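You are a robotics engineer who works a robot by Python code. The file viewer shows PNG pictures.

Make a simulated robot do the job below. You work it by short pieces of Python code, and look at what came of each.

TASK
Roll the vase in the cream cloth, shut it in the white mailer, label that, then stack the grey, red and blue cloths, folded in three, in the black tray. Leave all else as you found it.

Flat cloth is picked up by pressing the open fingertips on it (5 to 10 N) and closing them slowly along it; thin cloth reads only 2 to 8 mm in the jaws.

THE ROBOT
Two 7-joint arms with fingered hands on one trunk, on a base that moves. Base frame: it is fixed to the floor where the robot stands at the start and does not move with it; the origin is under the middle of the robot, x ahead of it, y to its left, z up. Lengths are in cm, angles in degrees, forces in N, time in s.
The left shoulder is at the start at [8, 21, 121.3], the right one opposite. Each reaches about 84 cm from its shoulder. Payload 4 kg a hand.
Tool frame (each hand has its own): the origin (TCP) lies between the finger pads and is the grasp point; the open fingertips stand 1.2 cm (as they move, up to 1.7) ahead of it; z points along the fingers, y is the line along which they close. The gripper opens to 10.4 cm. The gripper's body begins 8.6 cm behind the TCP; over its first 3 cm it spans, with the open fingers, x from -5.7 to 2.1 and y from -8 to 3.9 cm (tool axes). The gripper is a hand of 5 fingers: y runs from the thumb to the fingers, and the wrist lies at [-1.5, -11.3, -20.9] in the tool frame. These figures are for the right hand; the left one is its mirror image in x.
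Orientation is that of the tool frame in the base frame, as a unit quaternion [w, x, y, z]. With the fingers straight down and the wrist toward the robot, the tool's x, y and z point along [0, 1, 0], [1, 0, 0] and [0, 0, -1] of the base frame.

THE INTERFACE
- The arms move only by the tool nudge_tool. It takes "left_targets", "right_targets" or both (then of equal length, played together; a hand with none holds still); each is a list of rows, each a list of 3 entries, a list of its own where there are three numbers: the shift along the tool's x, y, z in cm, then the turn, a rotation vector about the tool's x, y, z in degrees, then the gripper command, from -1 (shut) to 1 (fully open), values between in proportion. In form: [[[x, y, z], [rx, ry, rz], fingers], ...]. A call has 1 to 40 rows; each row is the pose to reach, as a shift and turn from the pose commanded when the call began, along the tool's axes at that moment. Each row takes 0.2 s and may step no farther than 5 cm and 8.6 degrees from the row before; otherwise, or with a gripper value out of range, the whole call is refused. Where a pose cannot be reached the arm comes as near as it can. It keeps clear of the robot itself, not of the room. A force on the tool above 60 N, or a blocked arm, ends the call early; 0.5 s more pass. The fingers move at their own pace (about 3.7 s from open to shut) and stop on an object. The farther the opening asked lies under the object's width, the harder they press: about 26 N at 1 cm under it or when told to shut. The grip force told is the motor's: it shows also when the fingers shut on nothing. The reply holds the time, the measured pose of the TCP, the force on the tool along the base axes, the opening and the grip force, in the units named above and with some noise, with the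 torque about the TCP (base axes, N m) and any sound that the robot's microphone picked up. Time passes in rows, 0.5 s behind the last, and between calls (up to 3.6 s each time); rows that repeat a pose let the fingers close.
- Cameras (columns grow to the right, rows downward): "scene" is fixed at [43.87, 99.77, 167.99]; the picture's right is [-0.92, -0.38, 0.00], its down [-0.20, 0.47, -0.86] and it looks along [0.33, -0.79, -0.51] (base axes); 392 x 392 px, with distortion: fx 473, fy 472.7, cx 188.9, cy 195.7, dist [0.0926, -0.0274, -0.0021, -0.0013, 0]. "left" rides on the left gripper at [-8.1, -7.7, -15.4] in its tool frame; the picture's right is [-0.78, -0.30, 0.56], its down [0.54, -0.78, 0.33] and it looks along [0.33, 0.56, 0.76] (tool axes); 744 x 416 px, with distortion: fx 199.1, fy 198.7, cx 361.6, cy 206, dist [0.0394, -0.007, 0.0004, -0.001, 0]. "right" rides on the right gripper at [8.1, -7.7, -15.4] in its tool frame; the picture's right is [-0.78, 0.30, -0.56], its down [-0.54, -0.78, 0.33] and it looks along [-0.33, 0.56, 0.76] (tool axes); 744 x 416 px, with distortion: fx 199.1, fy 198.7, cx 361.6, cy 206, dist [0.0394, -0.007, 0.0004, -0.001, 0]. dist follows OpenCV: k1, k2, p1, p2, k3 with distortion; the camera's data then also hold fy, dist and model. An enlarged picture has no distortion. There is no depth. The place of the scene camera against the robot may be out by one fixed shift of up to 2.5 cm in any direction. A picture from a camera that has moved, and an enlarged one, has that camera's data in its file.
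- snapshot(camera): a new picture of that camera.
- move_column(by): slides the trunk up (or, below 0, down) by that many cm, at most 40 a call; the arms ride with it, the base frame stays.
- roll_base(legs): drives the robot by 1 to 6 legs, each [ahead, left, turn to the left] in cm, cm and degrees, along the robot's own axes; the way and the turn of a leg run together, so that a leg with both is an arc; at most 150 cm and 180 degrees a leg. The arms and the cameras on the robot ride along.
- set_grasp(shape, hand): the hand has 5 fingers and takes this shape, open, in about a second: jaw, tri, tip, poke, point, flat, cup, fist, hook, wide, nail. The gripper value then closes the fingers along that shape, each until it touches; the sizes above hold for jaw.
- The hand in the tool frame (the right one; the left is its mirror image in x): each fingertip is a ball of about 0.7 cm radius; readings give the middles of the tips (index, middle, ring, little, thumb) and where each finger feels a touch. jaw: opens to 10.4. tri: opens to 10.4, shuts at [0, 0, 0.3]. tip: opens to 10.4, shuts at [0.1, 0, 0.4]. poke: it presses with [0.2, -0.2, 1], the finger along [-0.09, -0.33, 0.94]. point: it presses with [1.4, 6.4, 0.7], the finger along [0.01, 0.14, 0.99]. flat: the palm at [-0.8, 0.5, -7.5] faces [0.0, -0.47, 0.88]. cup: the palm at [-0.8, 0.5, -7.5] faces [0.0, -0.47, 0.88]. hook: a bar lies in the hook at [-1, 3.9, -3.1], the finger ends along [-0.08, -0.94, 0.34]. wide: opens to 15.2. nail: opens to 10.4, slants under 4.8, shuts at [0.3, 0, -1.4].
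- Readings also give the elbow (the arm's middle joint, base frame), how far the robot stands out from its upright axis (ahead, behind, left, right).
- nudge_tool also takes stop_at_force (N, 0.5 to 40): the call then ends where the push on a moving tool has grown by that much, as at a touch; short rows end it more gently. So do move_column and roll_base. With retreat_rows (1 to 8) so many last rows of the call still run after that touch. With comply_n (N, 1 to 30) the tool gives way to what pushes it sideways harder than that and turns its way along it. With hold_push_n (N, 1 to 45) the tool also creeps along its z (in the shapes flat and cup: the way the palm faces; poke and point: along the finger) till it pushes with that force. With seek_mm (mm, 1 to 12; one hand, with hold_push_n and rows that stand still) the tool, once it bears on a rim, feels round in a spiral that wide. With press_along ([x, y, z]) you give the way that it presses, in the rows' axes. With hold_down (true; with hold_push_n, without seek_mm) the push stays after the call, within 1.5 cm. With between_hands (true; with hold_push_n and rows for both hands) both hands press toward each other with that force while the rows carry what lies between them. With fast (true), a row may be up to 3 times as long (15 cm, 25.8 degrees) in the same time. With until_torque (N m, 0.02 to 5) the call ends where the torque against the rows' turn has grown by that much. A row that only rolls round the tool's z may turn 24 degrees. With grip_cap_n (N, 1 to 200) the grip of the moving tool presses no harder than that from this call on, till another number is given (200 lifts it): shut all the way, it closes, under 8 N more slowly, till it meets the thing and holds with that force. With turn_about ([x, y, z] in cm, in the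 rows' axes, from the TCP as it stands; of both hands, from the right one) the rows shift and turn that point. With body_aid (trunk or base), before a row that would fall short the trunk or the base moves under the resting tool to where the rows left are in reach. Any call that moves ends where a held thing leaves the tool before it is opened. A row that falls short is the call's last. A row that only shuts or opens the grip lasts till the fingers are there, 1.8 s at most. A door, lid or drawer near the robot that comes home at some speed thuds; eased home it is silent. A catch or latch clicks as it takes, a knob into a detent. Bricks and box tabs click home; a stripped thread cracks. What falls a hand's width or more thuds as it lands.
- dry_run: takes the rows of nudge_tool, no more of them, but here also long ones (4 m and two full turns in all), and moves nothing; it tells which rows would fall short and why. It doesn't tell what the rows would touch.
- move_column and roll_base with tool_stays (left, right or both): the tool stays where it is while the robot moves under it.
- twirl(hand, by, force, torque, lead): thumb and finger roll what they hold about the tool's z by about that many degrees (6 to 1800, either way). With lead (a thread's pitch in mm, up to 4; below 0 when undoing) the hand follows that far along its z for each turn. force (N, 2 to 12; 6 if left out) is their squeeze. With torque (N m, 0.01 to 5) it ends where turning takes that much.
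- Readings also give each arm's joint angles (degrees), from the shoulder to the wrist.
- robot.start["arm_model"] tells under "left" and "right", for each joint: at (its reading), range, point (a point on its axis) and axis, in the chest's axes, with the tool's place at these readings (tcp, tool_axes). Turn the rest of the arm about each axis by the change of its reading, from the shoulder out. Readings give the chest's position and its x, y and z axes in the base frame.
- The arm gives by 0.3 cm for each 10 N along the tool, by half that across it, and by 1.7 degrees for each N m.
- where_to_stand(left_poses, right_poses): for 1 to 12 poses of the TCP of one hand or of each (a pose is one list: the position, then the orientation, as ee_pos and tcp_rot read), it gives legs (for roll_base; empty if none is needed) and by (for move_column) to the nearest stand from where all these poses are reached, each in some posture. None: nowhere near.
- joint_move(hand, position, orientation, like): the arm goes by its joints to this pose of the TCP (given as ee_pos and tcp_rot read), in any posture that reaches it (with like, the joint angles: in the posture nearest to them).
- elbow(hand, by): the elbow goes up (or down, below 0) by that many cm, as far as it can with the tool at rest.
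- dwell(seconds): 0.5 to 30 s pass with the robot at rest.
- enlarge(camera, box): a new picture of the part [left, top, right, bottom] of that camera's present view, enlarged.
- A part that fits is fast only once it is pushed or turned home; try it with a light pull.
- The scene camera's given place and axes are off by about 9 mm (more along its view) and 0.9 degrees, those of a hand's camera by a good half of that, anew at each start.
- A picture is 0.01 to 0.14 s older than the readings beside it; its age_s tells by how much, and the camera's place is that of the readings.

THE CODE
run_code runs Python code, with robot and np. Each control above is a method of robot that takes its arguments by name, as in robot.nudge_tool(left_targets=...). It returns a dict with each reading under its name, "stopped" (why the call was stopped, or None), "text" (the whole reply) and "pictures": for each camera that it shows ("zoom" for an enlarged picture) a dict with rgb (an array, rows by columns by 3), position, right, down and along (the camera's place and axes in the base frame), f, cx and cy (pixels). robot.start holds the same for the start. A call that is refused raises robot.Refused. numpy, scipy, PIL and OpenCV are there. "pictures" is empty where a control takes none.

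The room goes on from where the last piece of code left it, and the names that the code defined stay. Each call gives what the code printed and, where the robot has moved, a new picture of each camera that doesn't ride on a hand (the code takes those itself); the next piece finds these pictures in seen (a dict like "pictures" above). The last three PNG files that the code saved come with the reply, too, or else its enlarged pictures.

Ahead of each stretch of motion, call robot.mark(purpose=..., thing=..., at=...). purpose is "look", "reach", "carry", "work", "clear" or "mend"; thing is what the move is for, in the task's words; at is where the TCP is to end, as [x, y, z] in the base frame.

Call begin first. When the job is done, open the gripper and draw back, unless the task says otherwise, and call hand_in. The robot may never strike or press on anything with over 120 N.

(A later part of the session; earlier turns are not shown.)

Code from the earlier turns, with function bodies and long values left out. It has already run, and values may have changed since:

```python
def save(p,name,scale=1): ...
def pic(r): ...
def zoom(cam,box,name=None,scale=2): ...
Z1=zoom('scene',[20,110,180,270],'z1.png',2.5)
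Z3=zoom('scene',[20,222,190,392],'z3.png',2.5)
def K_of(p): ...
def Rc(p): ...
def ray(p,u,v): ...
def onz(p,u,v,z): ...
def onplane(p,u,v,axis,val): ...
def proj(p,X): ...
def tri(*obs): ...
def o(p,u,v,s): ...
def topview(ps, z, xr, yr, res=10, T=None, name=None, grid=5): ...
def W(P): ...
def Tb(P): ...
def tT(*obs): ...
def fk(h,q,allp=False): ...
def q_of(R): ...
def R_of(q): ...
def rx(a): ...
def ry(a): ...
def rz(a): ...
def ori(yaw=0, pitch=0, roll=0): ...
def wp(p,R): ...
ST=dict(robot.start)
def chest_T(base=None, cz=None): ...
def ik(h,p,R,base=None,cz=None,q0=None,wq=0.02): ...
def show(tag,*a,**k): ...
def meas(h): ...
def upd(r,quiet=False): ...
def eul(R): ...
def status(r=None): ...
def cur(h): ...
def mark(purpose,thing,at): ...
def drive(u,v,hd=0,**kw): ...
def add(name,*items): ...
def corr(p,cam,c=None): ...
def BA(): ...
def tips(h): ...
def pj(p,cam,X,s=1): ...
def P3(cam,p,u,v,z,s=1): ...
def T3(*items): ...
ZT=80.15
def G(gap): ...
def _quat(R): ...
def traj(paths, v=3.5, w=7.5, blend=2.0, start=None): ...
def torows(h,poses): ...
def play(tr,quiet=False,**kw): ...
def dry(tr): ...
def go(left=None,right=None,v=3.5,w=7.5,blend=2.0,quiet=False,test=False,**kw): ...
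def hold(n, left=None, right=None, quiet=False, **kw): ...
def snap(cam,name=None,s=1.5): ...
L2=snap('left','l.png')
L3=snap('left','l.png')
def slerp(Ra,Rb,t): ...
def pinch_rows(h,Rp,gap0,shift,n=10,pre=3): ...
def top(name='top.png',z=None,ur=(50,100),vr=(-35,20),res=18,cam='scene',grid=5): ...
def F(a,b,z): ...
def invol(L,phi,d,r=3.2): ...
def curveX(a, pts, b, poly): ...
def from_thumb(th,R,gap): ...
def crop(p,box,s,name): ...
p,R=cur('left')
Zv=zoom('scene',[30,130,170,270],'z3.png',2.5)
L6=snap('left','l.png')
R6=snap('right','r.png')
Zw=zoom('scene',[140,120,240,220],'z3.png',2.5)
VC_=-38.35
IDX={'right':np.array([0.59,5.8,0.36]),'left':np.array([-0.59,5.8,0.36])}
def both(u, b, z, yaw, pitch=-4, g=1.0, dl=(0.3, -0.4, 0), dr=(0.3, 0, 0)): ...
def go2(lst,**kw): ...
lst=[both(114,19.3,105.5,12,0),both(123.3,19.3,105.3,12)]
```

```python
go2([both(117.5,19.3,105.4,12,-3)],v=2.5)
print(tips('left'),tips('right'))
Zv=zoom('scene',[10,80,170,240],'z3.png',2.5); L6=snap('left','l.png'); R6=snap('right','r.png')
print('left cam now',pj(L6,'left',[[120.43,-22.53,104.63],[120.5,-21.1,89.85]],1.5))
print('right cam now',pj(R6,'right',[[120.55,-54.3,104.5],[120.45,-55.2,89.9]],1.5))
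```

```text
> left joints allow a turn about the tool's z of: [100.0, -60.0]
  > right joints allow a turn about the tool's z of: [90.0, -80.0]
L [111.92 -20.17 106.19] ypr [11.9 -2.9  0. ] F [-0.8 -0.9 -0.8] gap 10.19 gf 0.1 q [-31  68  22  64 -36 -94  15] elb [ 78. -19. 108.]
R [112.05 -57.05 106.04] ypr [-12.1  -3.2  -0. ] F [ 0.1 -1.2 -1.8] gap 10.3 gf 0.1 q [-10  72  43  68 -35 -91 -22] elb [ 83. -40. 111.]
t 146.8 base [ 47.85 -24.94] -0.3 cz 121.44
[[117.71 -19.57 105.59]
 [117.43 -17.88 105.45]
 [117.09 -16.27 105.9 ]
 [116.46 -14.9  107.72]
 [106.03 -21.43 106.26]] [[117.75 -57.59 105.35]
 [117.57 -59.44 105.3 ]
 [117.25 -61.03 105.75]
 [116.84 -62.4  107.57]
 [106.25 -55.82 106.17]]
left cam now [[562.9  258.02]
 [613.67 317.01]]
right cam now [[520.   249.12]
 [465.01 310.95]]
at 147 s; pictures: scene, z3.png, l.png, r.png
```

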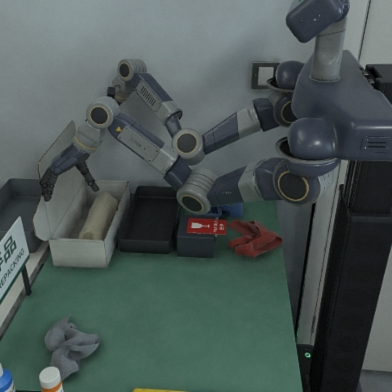

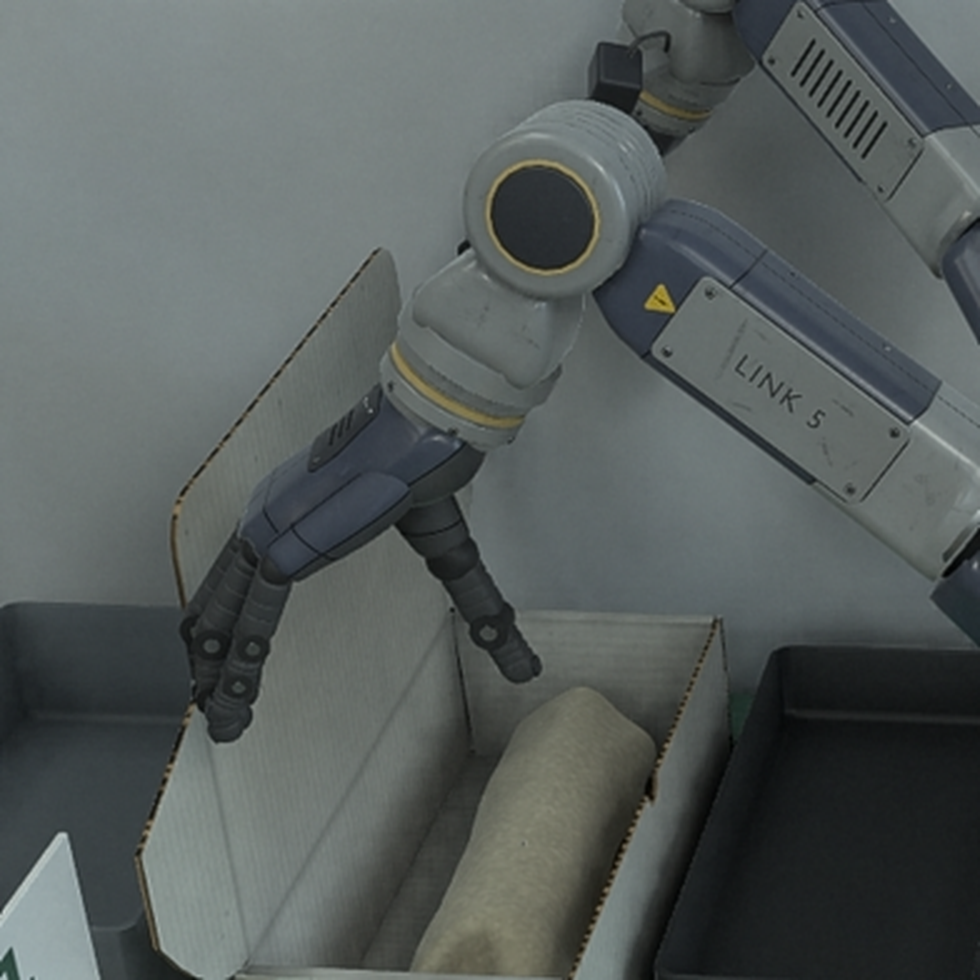

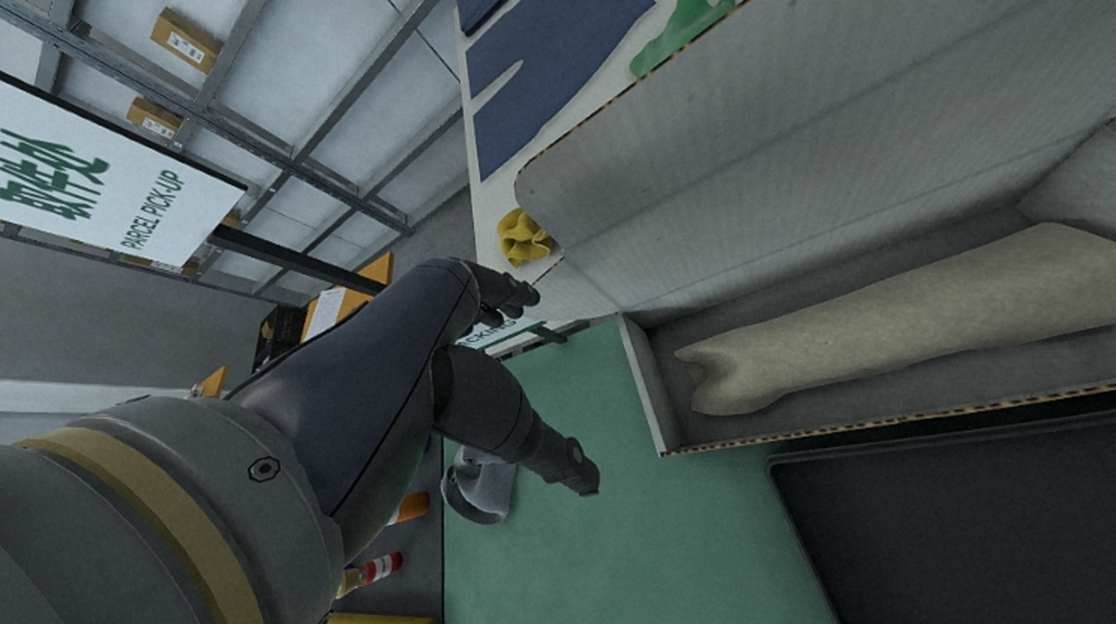

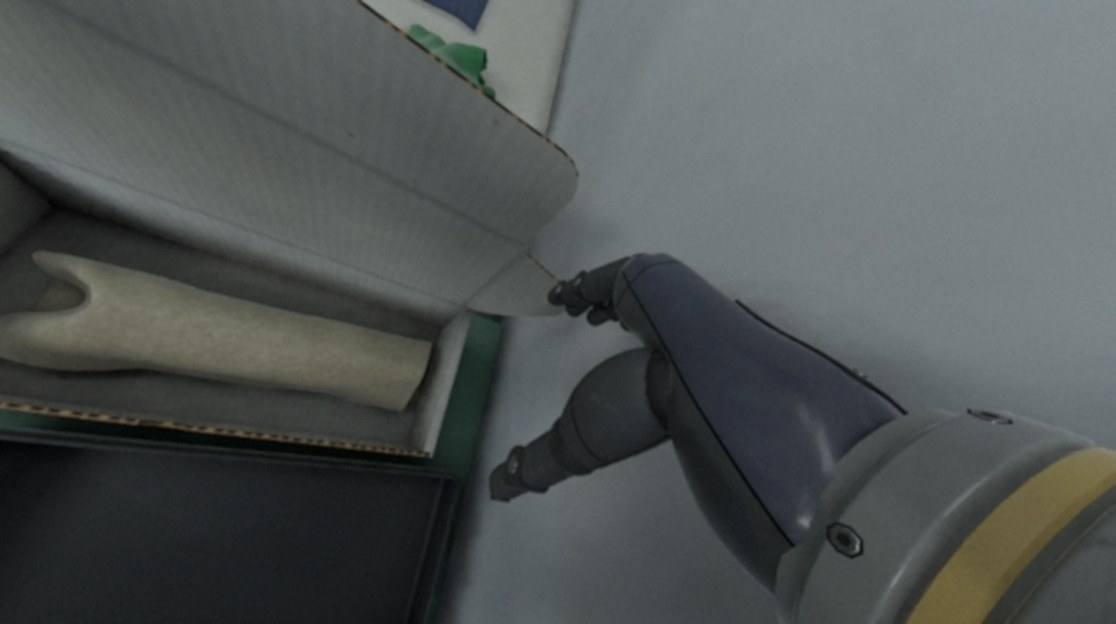

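```python
def both(u,b,z,yaw,pitch=-4,g=1.0,dl=(0.3,-0.4,0),dr=(0.3,-0.3,0)):
    out={}
    for h,s,d in(('left',1,dl),('right',-1,dr)):
        R=ori(yaw=s*yaw,pitch=pitch); out[h]=(np.array([u,VC_+s*b,z])+d-R@IDX[h],R,g)
    return out
go2([both(123.3,19.3,105.2,12),both(123.3,19.3,98.3,12)],v=1.0,blend=1.5,stop_at_force=7)
print(tips('left'),tips('right'))
Zv=zoom('scene',[10,100,170,260],'z3.png',2.5); L6=snap('left','l.png'); R6=snap('right','r.png')
```

```text
> left joints allow a turn about the tool's z of: [70.0, -40.0]
  > right joints allow a turn about the tool's z of: [60.0, -50.0]
L [117.78 -20.16  99.18] ypr [11.8 -3.8 -0.3] F [0.1 0.2 1.5] gap 10.19 gf 0.1 q [-26  70  24  44 -35 -78  20] elb [ 80. -17. 109.]
R [117.88 -57.35  99.08] ypr [-12.   -4.    0.1] F [ 1.3 -0.2 -0.8] gap 10.3 gf 0.1 q [ -5  71  42  49 -33 -76 -15] elb [ 83. -43. 110.]
t 153.0 base [ 47.85 -24.94] -0.3 cz 121.38
[[123.56 -19.57  98.49]
 [123.28 -17.89  98.34]
 [122.95 -16.27  98.79]
 [122.34 -14.89 100.6 ]
 [111.89 -21.4   99.34]] [[123.58 -57.87  98.32]
 [123.4  -59.72  98.26]
 [123.09 -61.31  98.71]
 [122.7  -62.69 100.53]
 [112.08 -56.13  99.28]]
at 153 s; pictures: scene, z3.png, l.png, r.png
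```

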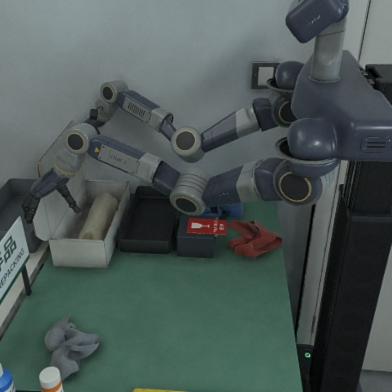

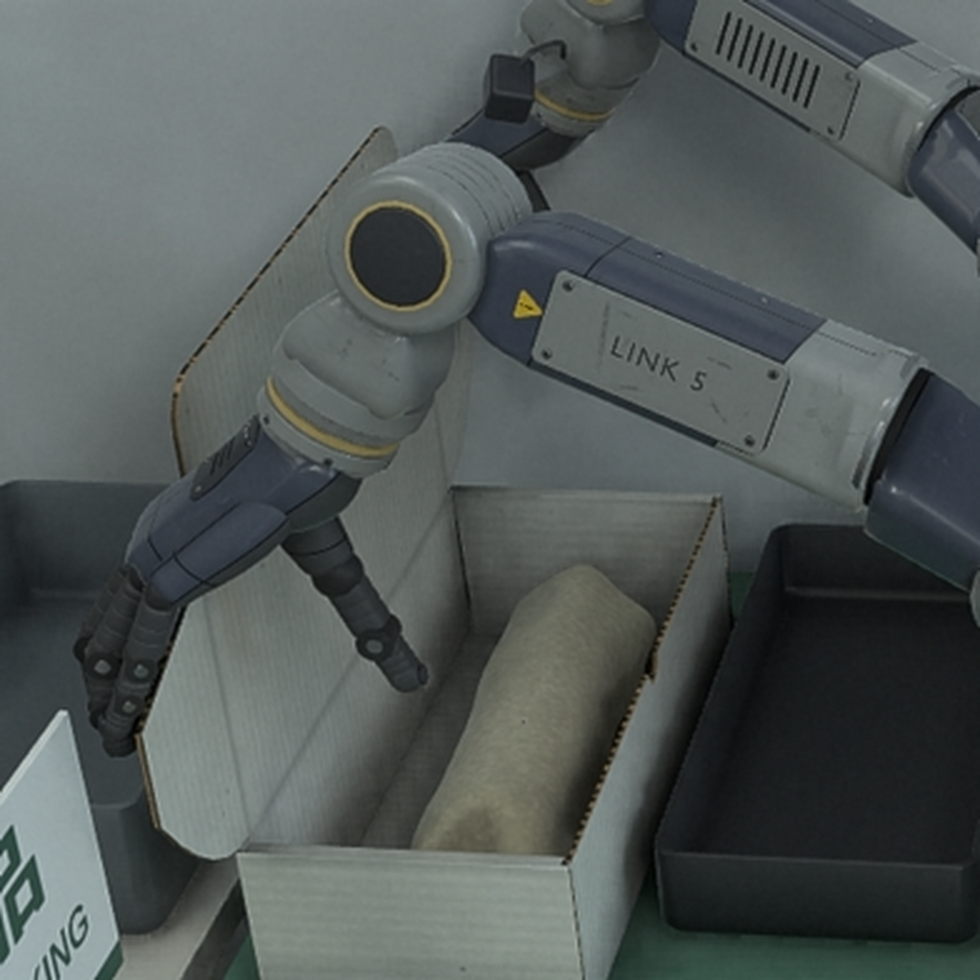

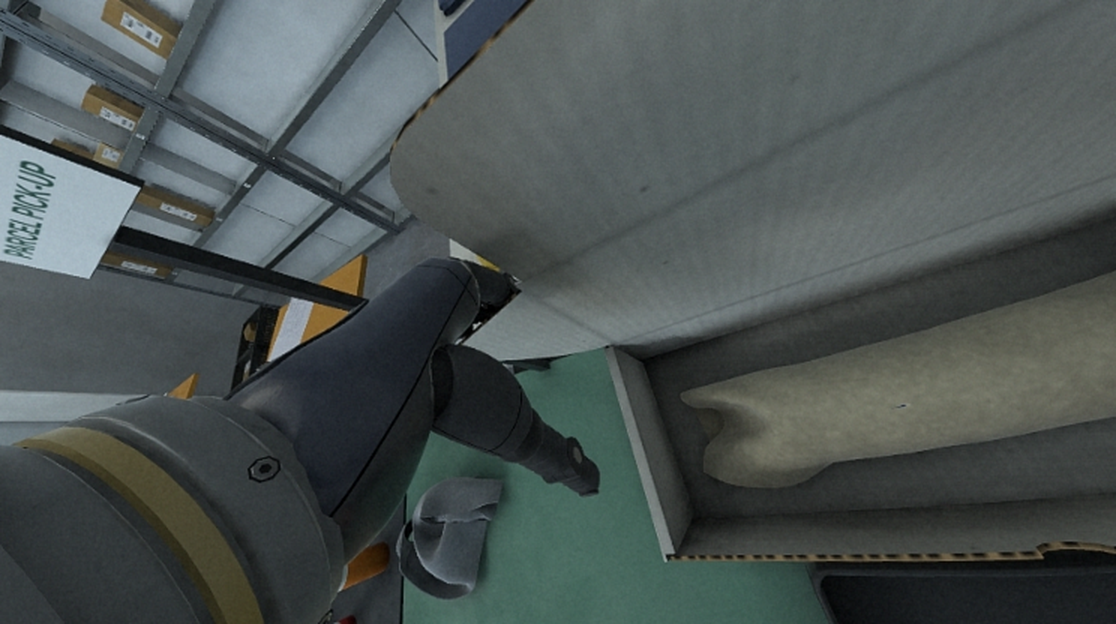

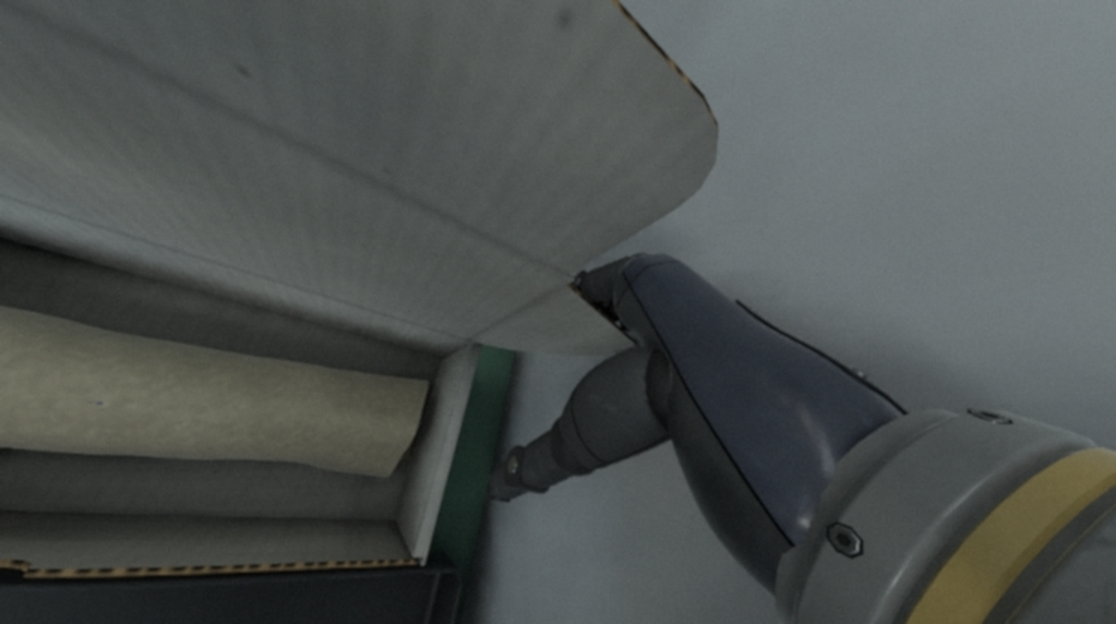

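```python
mark('work','white mailer',both(115.3,17.6,98.3,16)['left'][0])
go2([both(120.5,19.8,98.3,20),both(117.5,19.6,98.3,22),both(115.3,17.8,98.3,18)],v=0.8,w=4,blend=2)
Zv=zoom('scene',[10,110,170,270],'z3.png',2.5); L6=snap('left','l.png'); R6=snap('right','r.png')
```

```text
> left_touch: [[-0.75, 3.59, -4.1], [1.2, 5.39, 0.57], [2.78, 5.49, 0.25], [4.35, 4.89, -2.26], -]
  > right_touch: [-, -, -, [-4.33, 4.52, -2.31], -]
  > left joints allow a turn about the tool's z of: [120.0, -60.0]
  > right joints allow a turn about the tool's z of: [100.0, -100.0]
L [109.94 -21.82  99.19] ypr [18.9 -3.7 -0.8] F [3.5 5.9 1.6] gap 9.94 gf 0.1 q [-36  58  23  67 -38 -90  26] elb [ 75. -19. 104.]
R [109.96 -55.51  99.1 ] ypr [-18.7  -4.1   0.8] F [ 2.3 -7.6  1. ] gap 10.11 gf 0.0 q [-16  60  45  76 -35 -87 -14] elb [ 80. -38. 105.]
t 156.0 base [ 47.85 -24.94] -0.3 cz 121.43
at 156 s; pictures: scene, z3.png, l.png, r.png
```

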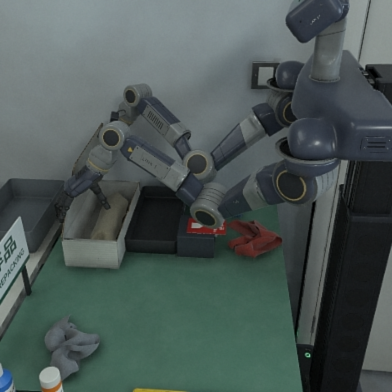

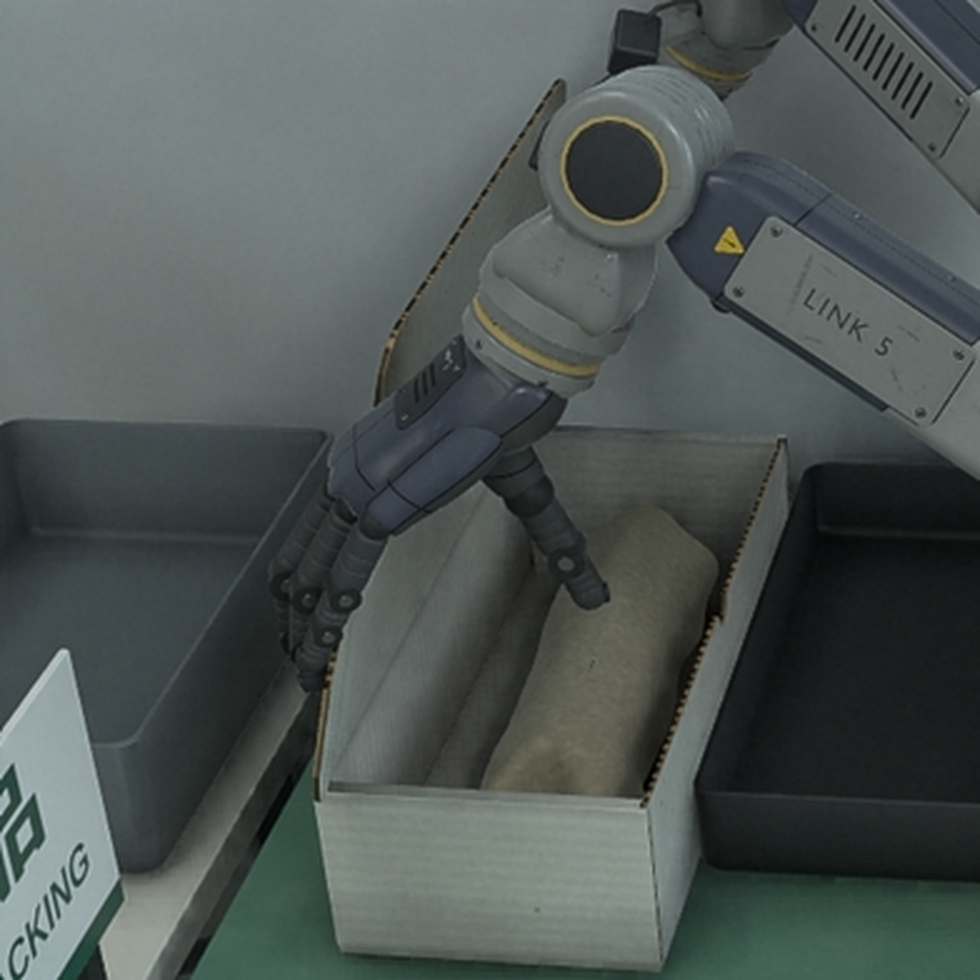

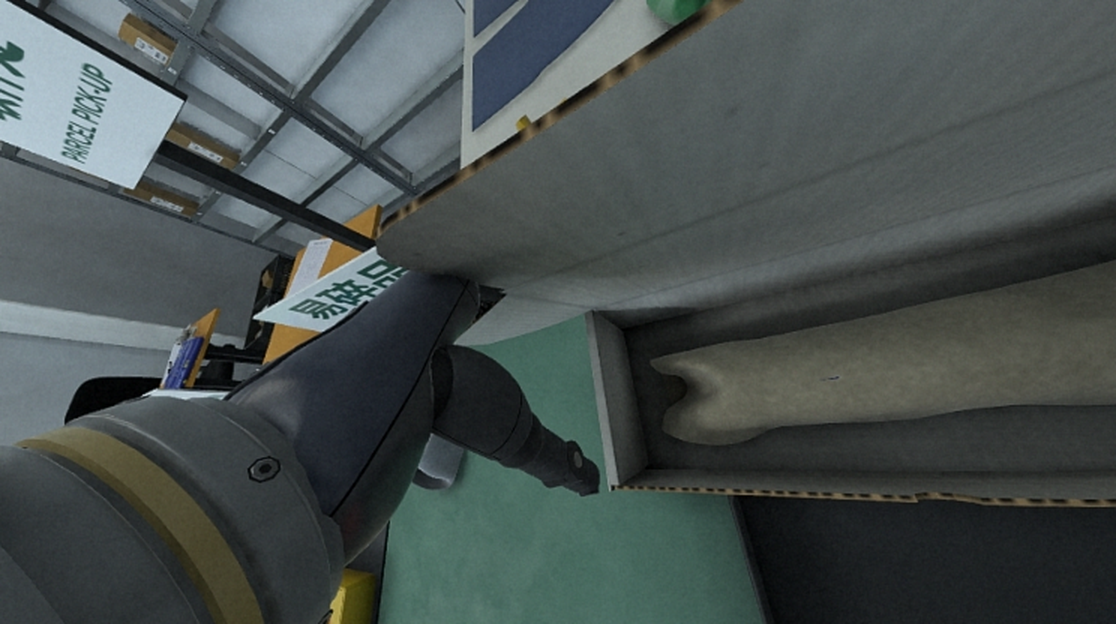

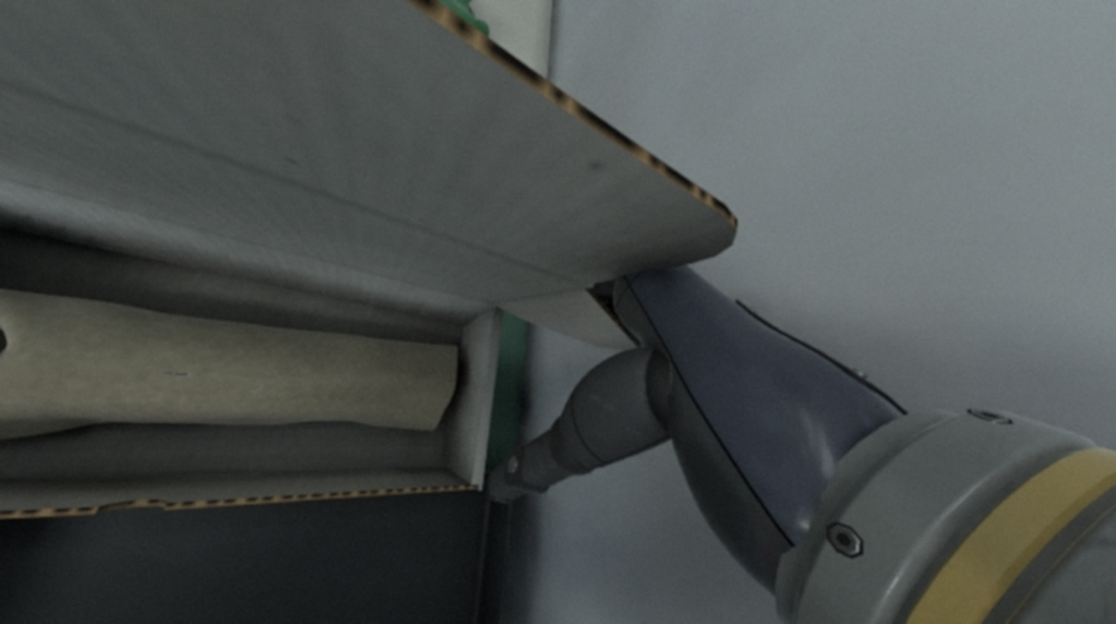

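```python
top(ur=(65,130),vr=(-68,-5),res=15)
for n_,uv,z in [('box bottom NL',(661,970),ZT),('box bottom FL',(339,953),ZT),('box top NL',(645,803),89.85),('box top FL',(320,790),89.85),('box top NR',(787,438),89.85)]: print(n_,P3('scene',Zv,*uv,z,2.5))
print('L ear outer top',P3('scene',Zv,328,668,100.5,2.5),'flap L top',P3('scene',Zv,392,335,111.8,2.5),'flap R top',P3('scene',Zv,560,80,111.8,2.5))
Zd=zoom('scene',[110,170,250,280],'z1.png',2.5)
```

```text
box bottom NL [101.8  -21.23  80.15]
box bottom FL [117.31 -21.18  80.15]
box top NL [101.7  -21.19  89.85]
box top FL [116.72 -20.95  89.85]
box top NR [101.55 -55.34  89.85]
L ear outer top [112.91 -15.22 100.5 ] flap L top [111.3  -23.87 111.8 ] flap R top [111.35 -52.49 111.8 ]
at 156 s; pictures: top.png, z1.png
```

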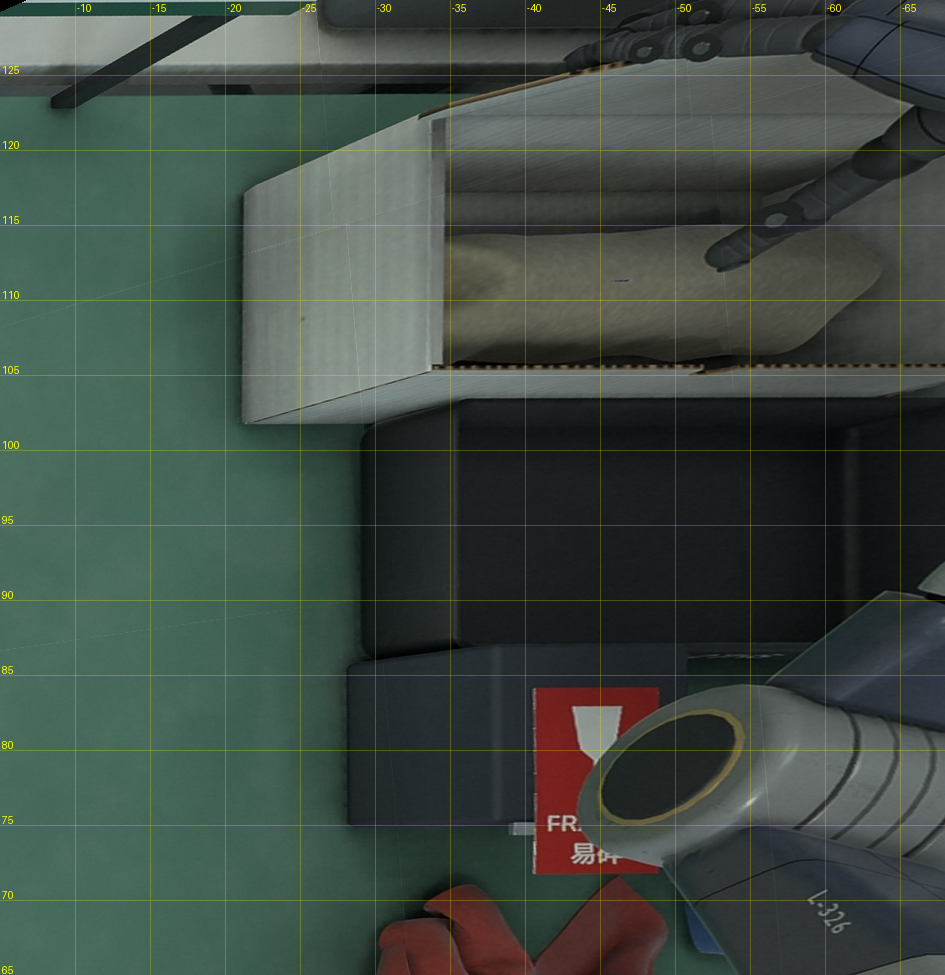

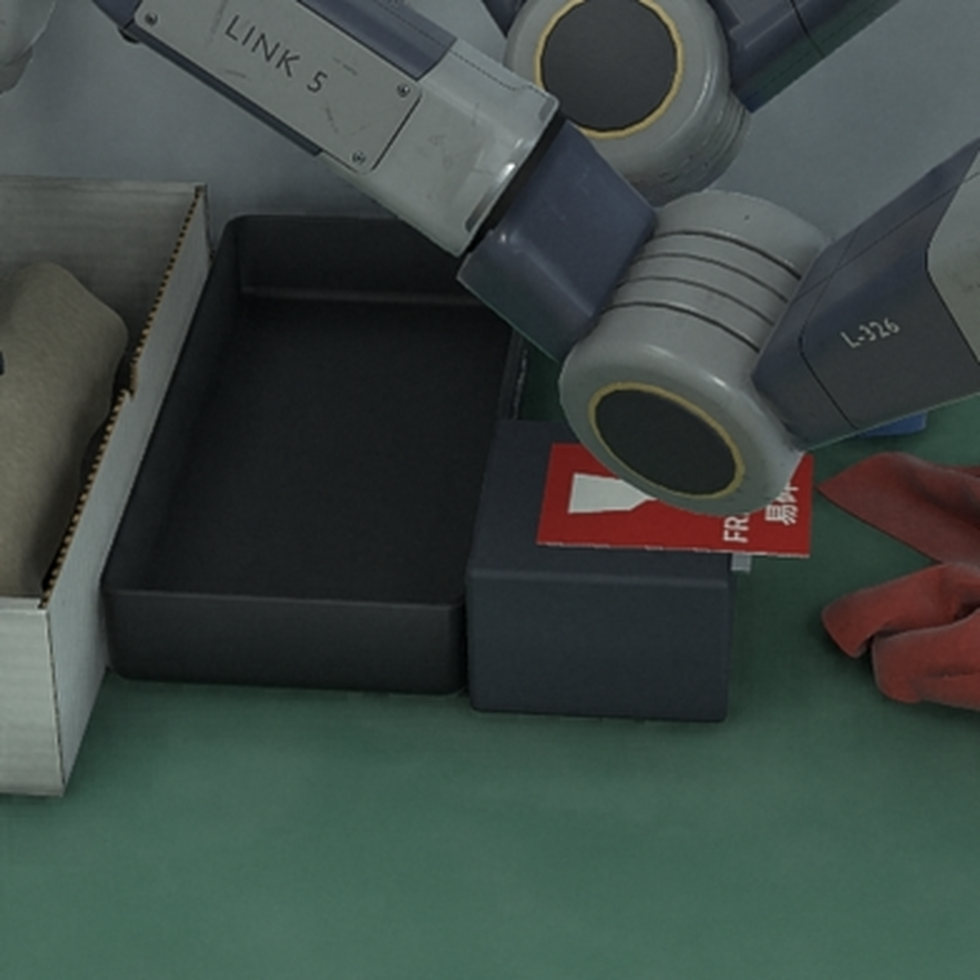

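```python
mark('mend','white mailer',both(119.3,19.5,105.5,14)['right'][0])
a=both(116.3,19.4,98.4,18); b=both(119.3,19.5,98.4,16); c=both(119.0,19.4,105.5,12); c['left']=both(119.3,20.8,98.0,16)['left']
go2([a,b,c],v=[0.8,1.2,1.5],w=4,blend=1.5)
Zv=zoom('scene',[10,110,170,270],'z3.png',2.5); L6=snap('left','l.png'); R6=snap('right','r.png')
```

```text
> left joints allow a turn about the tool's z of: [100.0, -50.0]
  > right joints allow a turn about the tool's z of: [80.0, -70.0]
L [113.81 -18.98  98.92] ypr [16.3 -4.1  0.1] F [ 1.6 -1.5 -1.5] gap 10.14 gf 0.1 q [-30  62  24  58 -36 -86  21] elb [ 78. -18. 106.]
R [113.54 -57.37 106.23] ypr [-12.1  -4.1  -0.1] F [0.8 0.6 0.3] gap 10.11 gf 0.1 q [ -8  74  42  62 -36 -90 -20] elb [ 83. -41. 112.]
t 159.0 base [ 47.85 -24.94] -0.3 cz 121.34
at 159 s; pictures: scene, z3.png, l.png, r.png
```

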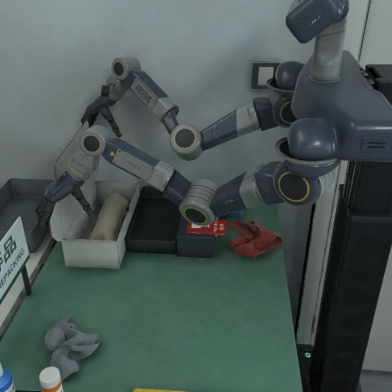

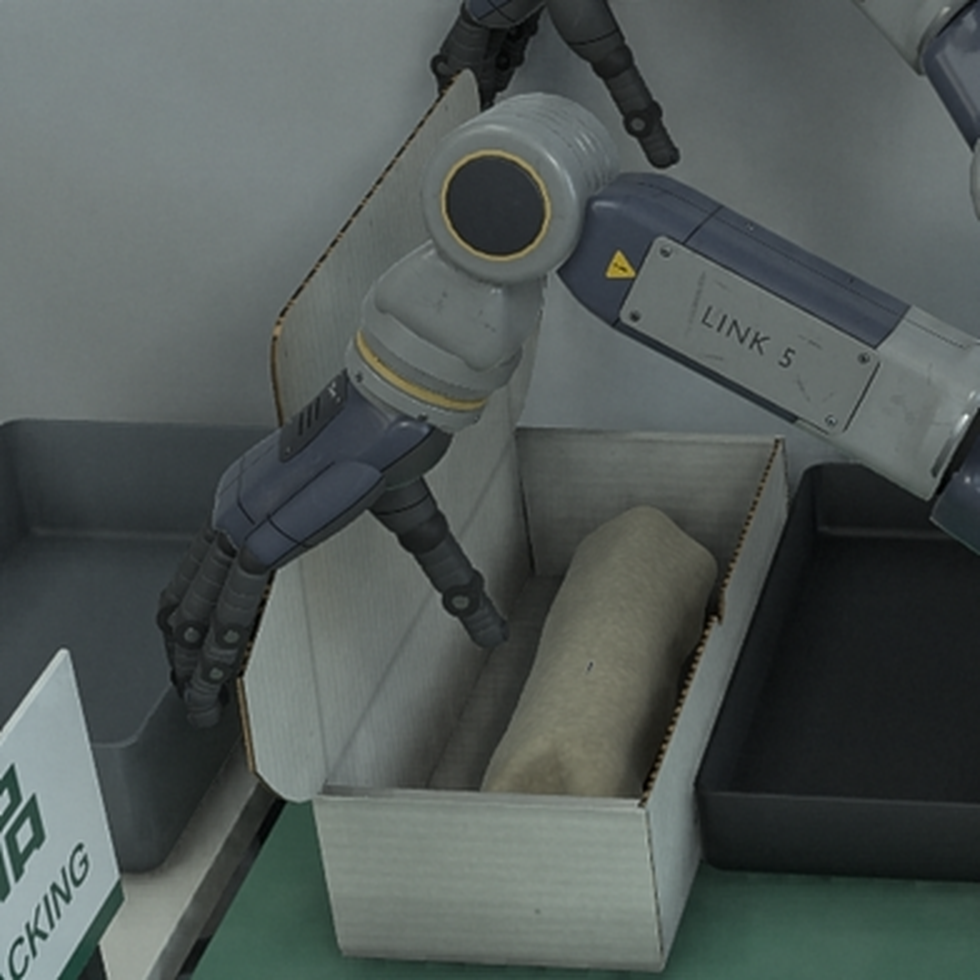

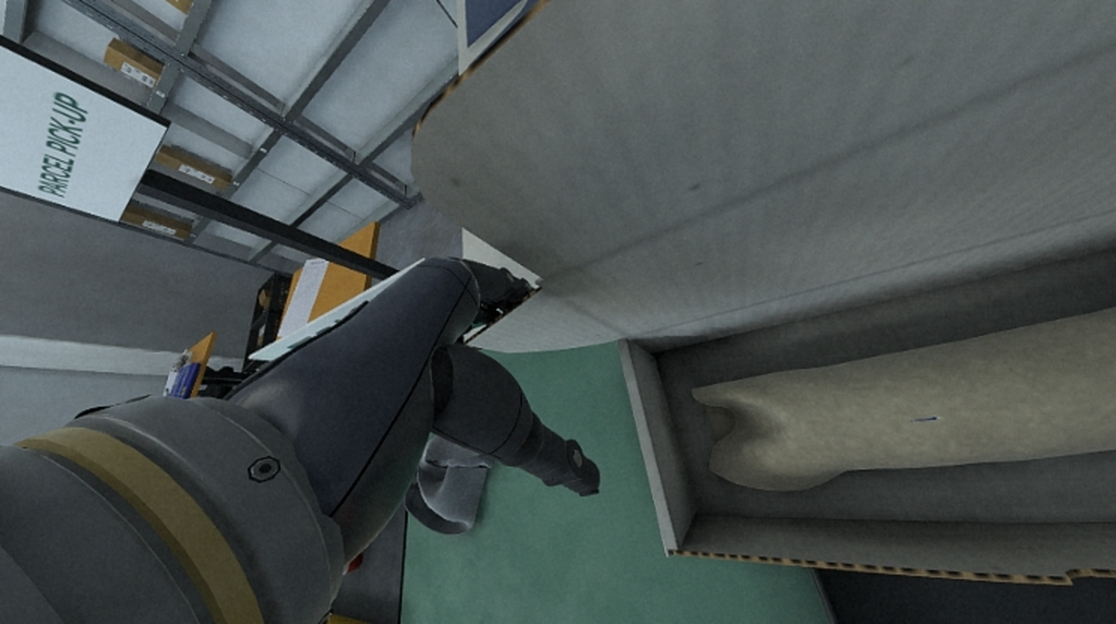

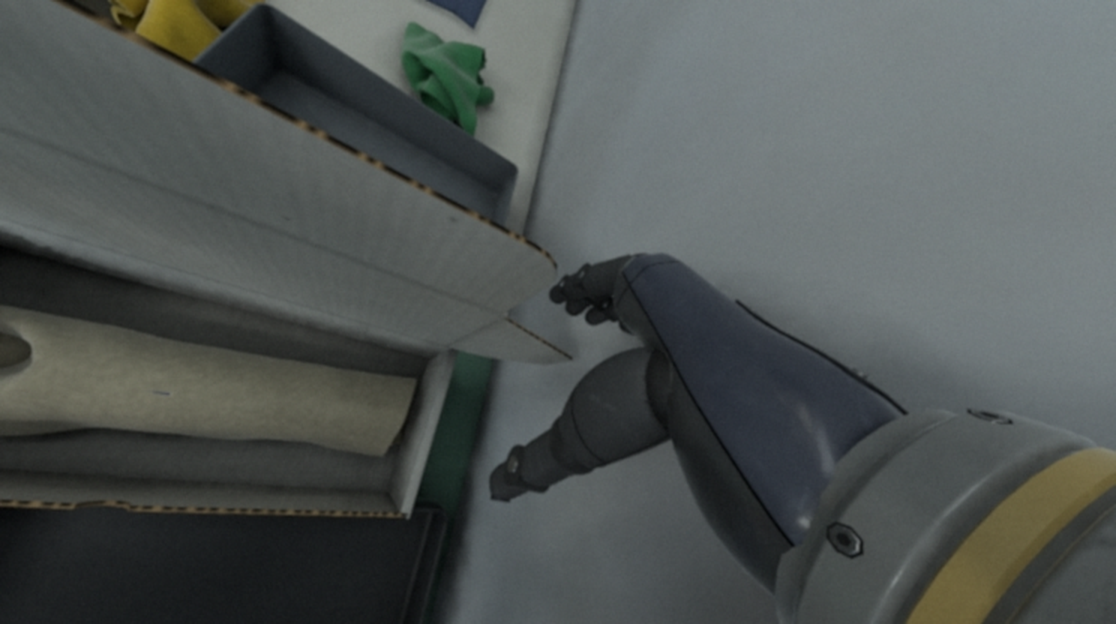

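```python
print('flap L top',P3('scene',Zv,279,322,111.9,2.5),'flap R top',P3('scene',Zv,464,70,111.9,2.5),'ear',P3('scene',Zv,239,678,100.8,2.5))
Rh_=ori(yaw=0,pitch=0)
Ph=np.array([116.7,-39,108.6])
pa=[([114.5,-57,115],ori(yaw=-6),1),([115.8,-50,116],Rh_,G(8)),(Ph+[0,0,7],Rh_,G(7)),(Ph,Rh_,G(5))]
go(right=pa,v=2.2,test=True)
```

```text
flap L top [116.43 -24.5  111.9 ] flap R top [116.54 -53.22 111.9 ] ear [116.18 -13.74 100.8 ]
18 rows: every row is in reach
right fingertips at the last pose, as now bent (base frame): [[128.4, 0.3, 108.4], [129.0, -1.3, 108.2], [129.5, -2.8, 108.5], [129.7, -4.5, 110.5], [117.3, -3.9, 108.4]]
at 159 s; pictures: scene
```

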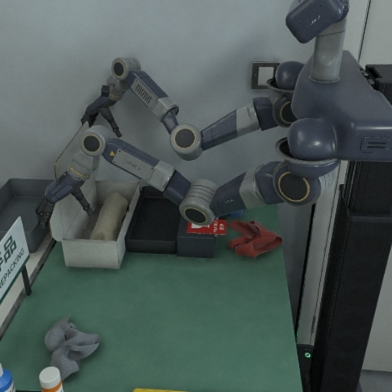

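```python
mark('reach','white mailer',Ph)
go(right=pa,v=[2.2,2.2,2.2,1.5],quiet=True)
hold(4,right=[G(3.5),G(2),G(0.8),-1],grip_cap_n=15)
Zv=zoom('scene',[10,60,210,260],'z3.png',2.5); L6=snap('left','l.png')
```

```text
> right_touch: [[0.65, 0.07, 0.36], [-1.14, 0.1, 0.39], [-2.74, 0.11, -0.02], [-4.33, 0.04, -1.23], [-0.05, -0.17, 0.2]]
  > right joints allow a turn about the tool's z of: [70.0, -70.0]
L [113.81 -18.94  98.93] ypr [16.3 -4.1  0.1] F [ 2.8 -0.6 -1.5] gap 10.14 gf 0.2 q [-30  62  24  58 -36 -86  21] elb [ 78. -18. 106.]
R [116.74 -38.91 108.56] ypr [ 0.2 -0.3  0. ] F [ 1.  -0.  -0.2] gap 0.2 gf 14.7 q [-24  76  36  58 -35 -86 -11] elb [ 81. -34. 112.]
t 166.7 base [ 47.85 -24.94] -0.3 cz 121.41
at 167 s; pictures: scene, z3.png, l.png
```

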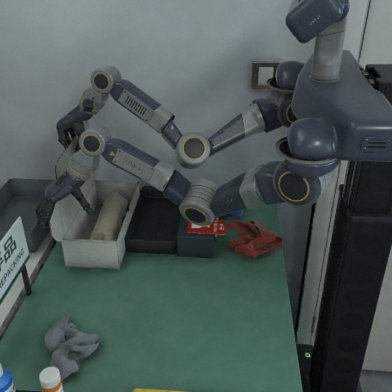

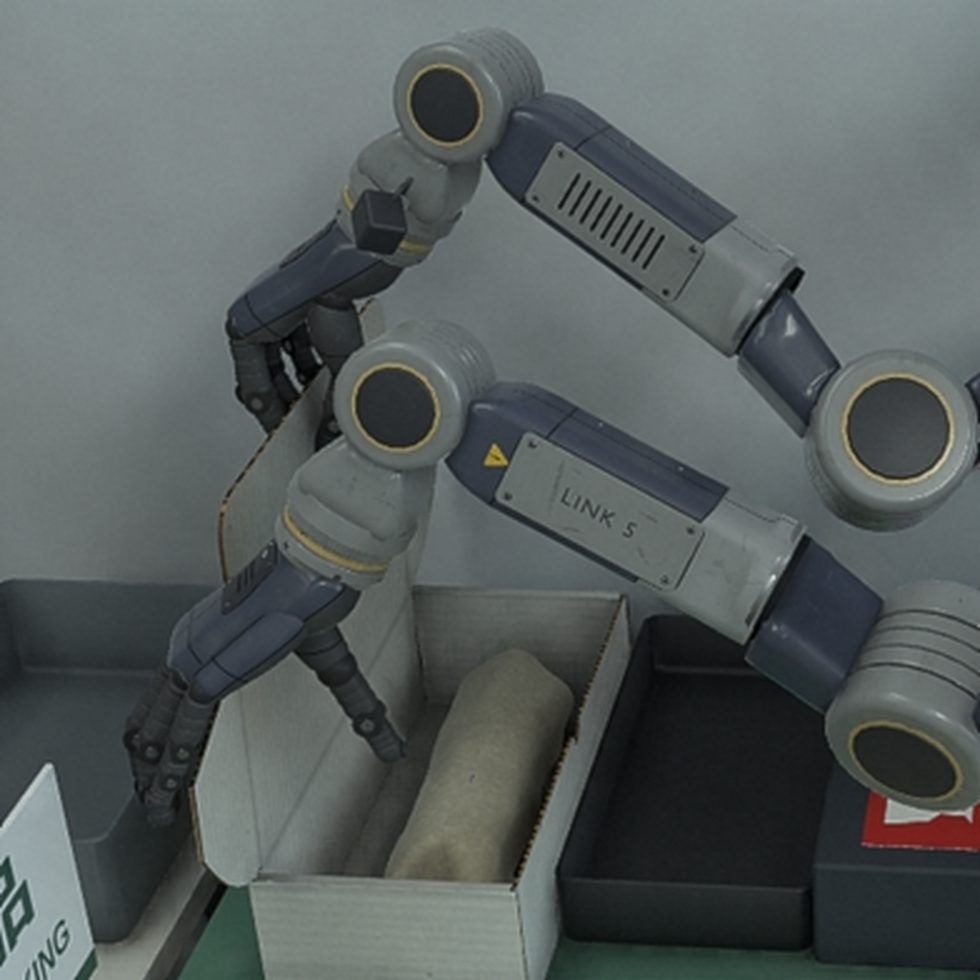

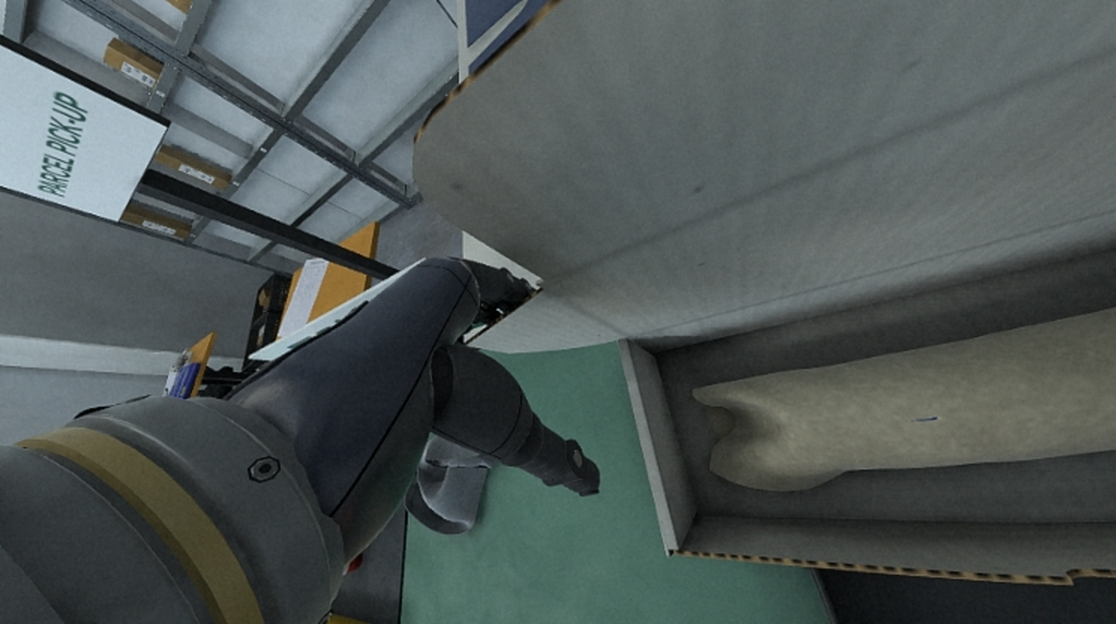

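```python
UH=116.7
def ear(h,al,rho=6.2,z=98.0,yaw=8,pitch=-4):
    a=np.radians(al); return both(UH-rho*np.sin(a),16.2+rho*np.cos(a),z,yaw,pitch)[h]
mark('work','white mailer',ear('left',130)[0])
go(left=[ear('left',a) for a in(-15,5,25,45,60)],v=0.8,blend=1.5)
Zv=zoom('scene',[10,110,170,270],'z3.png',2.5); L6=snap('left','l.png')
```

```text
> left_touch: [[-1.35, 4.3, -2.53], -, -, -, -]
  > right_touch: [[0.54, 0.07, 0.24], [-1.14, 0.14, 0.44], [-2.66, 0.05, 0.04], [-4.32, 0.02, -1.19], [0.04, -0.26, 0.14]]
  > left joints allow a turn about the tool's z of: [130.0, -50.0]
L [105.71 -19.59  98.88] ypr [ 7.9 -3.9 -0. ] F [1.2 1.8 0.4] gap 10.11 gf 0.0 q [-37  51  25  82 -32 -95  10] elb [ 73. -18. 101.]
R [116.76 -38.94 108.56] ypr [ 0.2 -0.3  0. ] F [ 0.6 -0.6 -0.1] gap 0.17 gf 15.4 q [-23  76  36  58 -34 -86 -11] elb [ 81. -34. 112.]
t 170.3 base [ 47.85 -24.94] -0.3 cz 121.42
at 170 s; pictures: scene, z3.png, l.png
```

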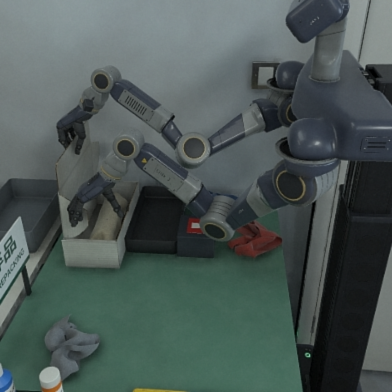

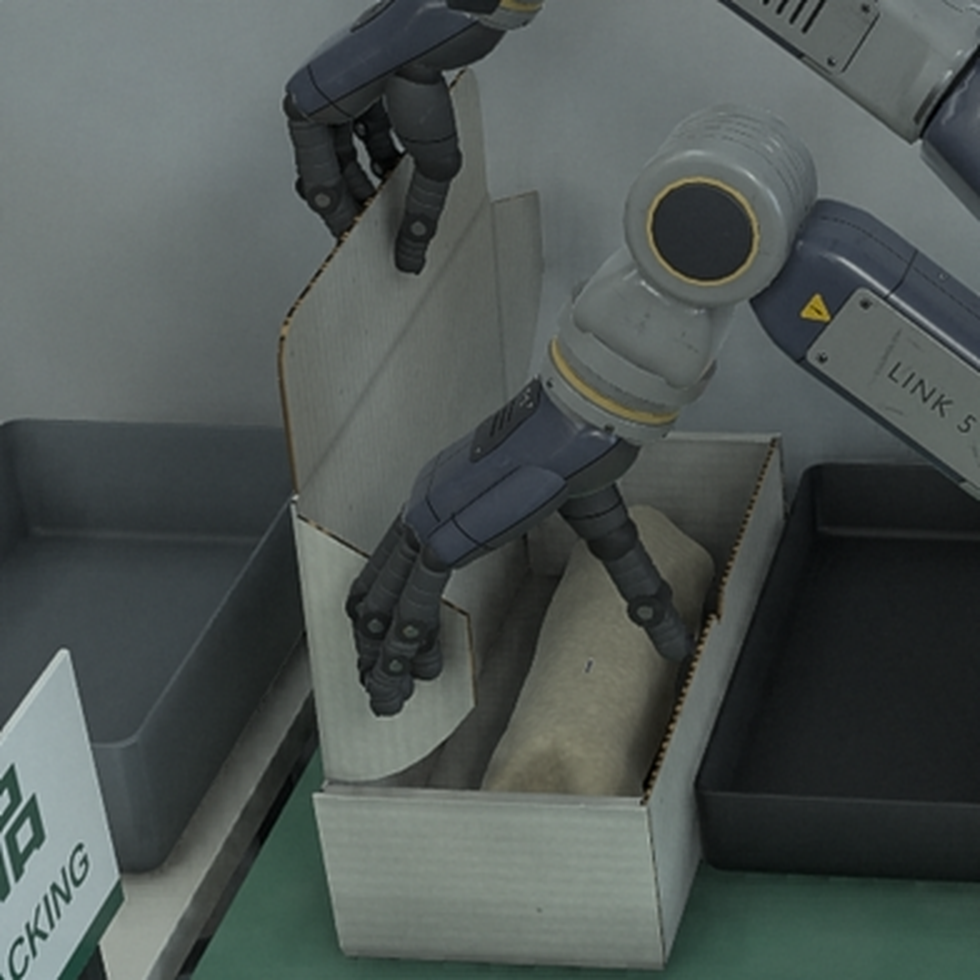

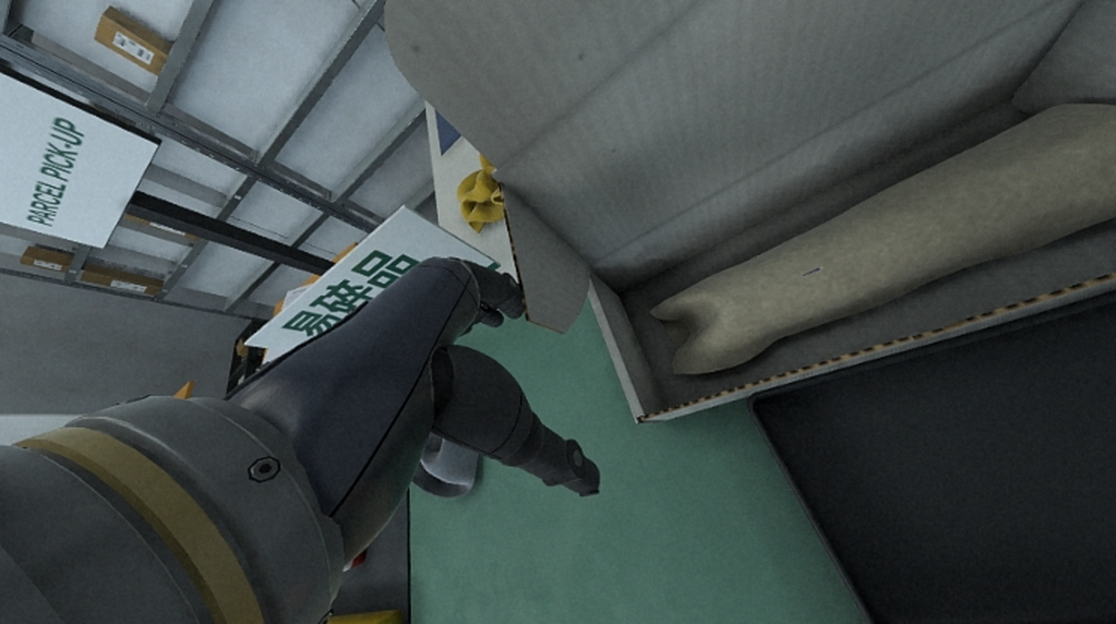

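```python
go(left=[ear('left',a,rho=5.4) for a in(75,95,115,135)],v=0.9,blend=1.5)
L7=snap('left','r.png')
go(left=[ear('left',a,rho=5.4) for a in(110,80,50)],v=1.3,blend=1.5)
Zv=zoom('scene',[10,110,170,270],'z3.png',2.5); L6=snap('left','l.png')
```

```text
> left_touch: [[-1.11, 6.56, 0.68], -, -, -, -]
  > right_touch: [[0.62, 0.11, 0.28], [-1.15, 0.09, 0.4], [-2.75, 0.1, 0.12], [-4.27, 0.03, -1.2], [-0.07, -0.21, 0.22]]
  > left joints allow a turn about the tool's z of: [120.0, 0.0]
L [107.26 -26.65  98.87] ypr [ 8.  -4.1  0. ] F [-0.7  1.7 -0.2] gap 10.3 gf 0.0 q [-41  56  22  70 -34 -91  20] elb [ 73. -20. 103.]
R [116.77 -39.   108.56] ypr [ 0.2 -0.2  0.1] F [ 2.4 -1.7 -0.1] gap 0.2 gf 15.0 q [-23  76  36  58 -35 -86 -11] elb [ 81. -34. 112.]
t 172.8 base [ 47.85 -24.94] -0.3 cz 121.42
  > right_touch: [[0.69, 0.07, 0.44], [-1.12, 0.07, 0.43], [-2.72, 0.09, 0.04], [-4.19, 0.01, -1.22], [0.03, -0.13, 0.16]]
  > left joints allow a turn about the tool's z of: [120.0, -70.0]
L [106.98 -19.29  98.86] ypr [ 7.9 -3.9 -0. ] F [-1.8 -1.7  0.4] gap 10.3 gf 0.1 q [-35  52  24  79 -31 -94  11] elb [ 73. -18. 102.]
R [116.71 -38.95 108.57] ypr [ 0.2 -0.1  0.2] F [ 1.7 -1.7 -0.1] gap 0.11 gf 15.2 q [-24  76  36  58 -35 -86 -11] elb [ 81. -34. 112.]
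t 174.9 base [ 47.85 -24.94] -0.3 cz 121.42
at 175 s; pictures: scene, r.png, z3.png, l.png
```

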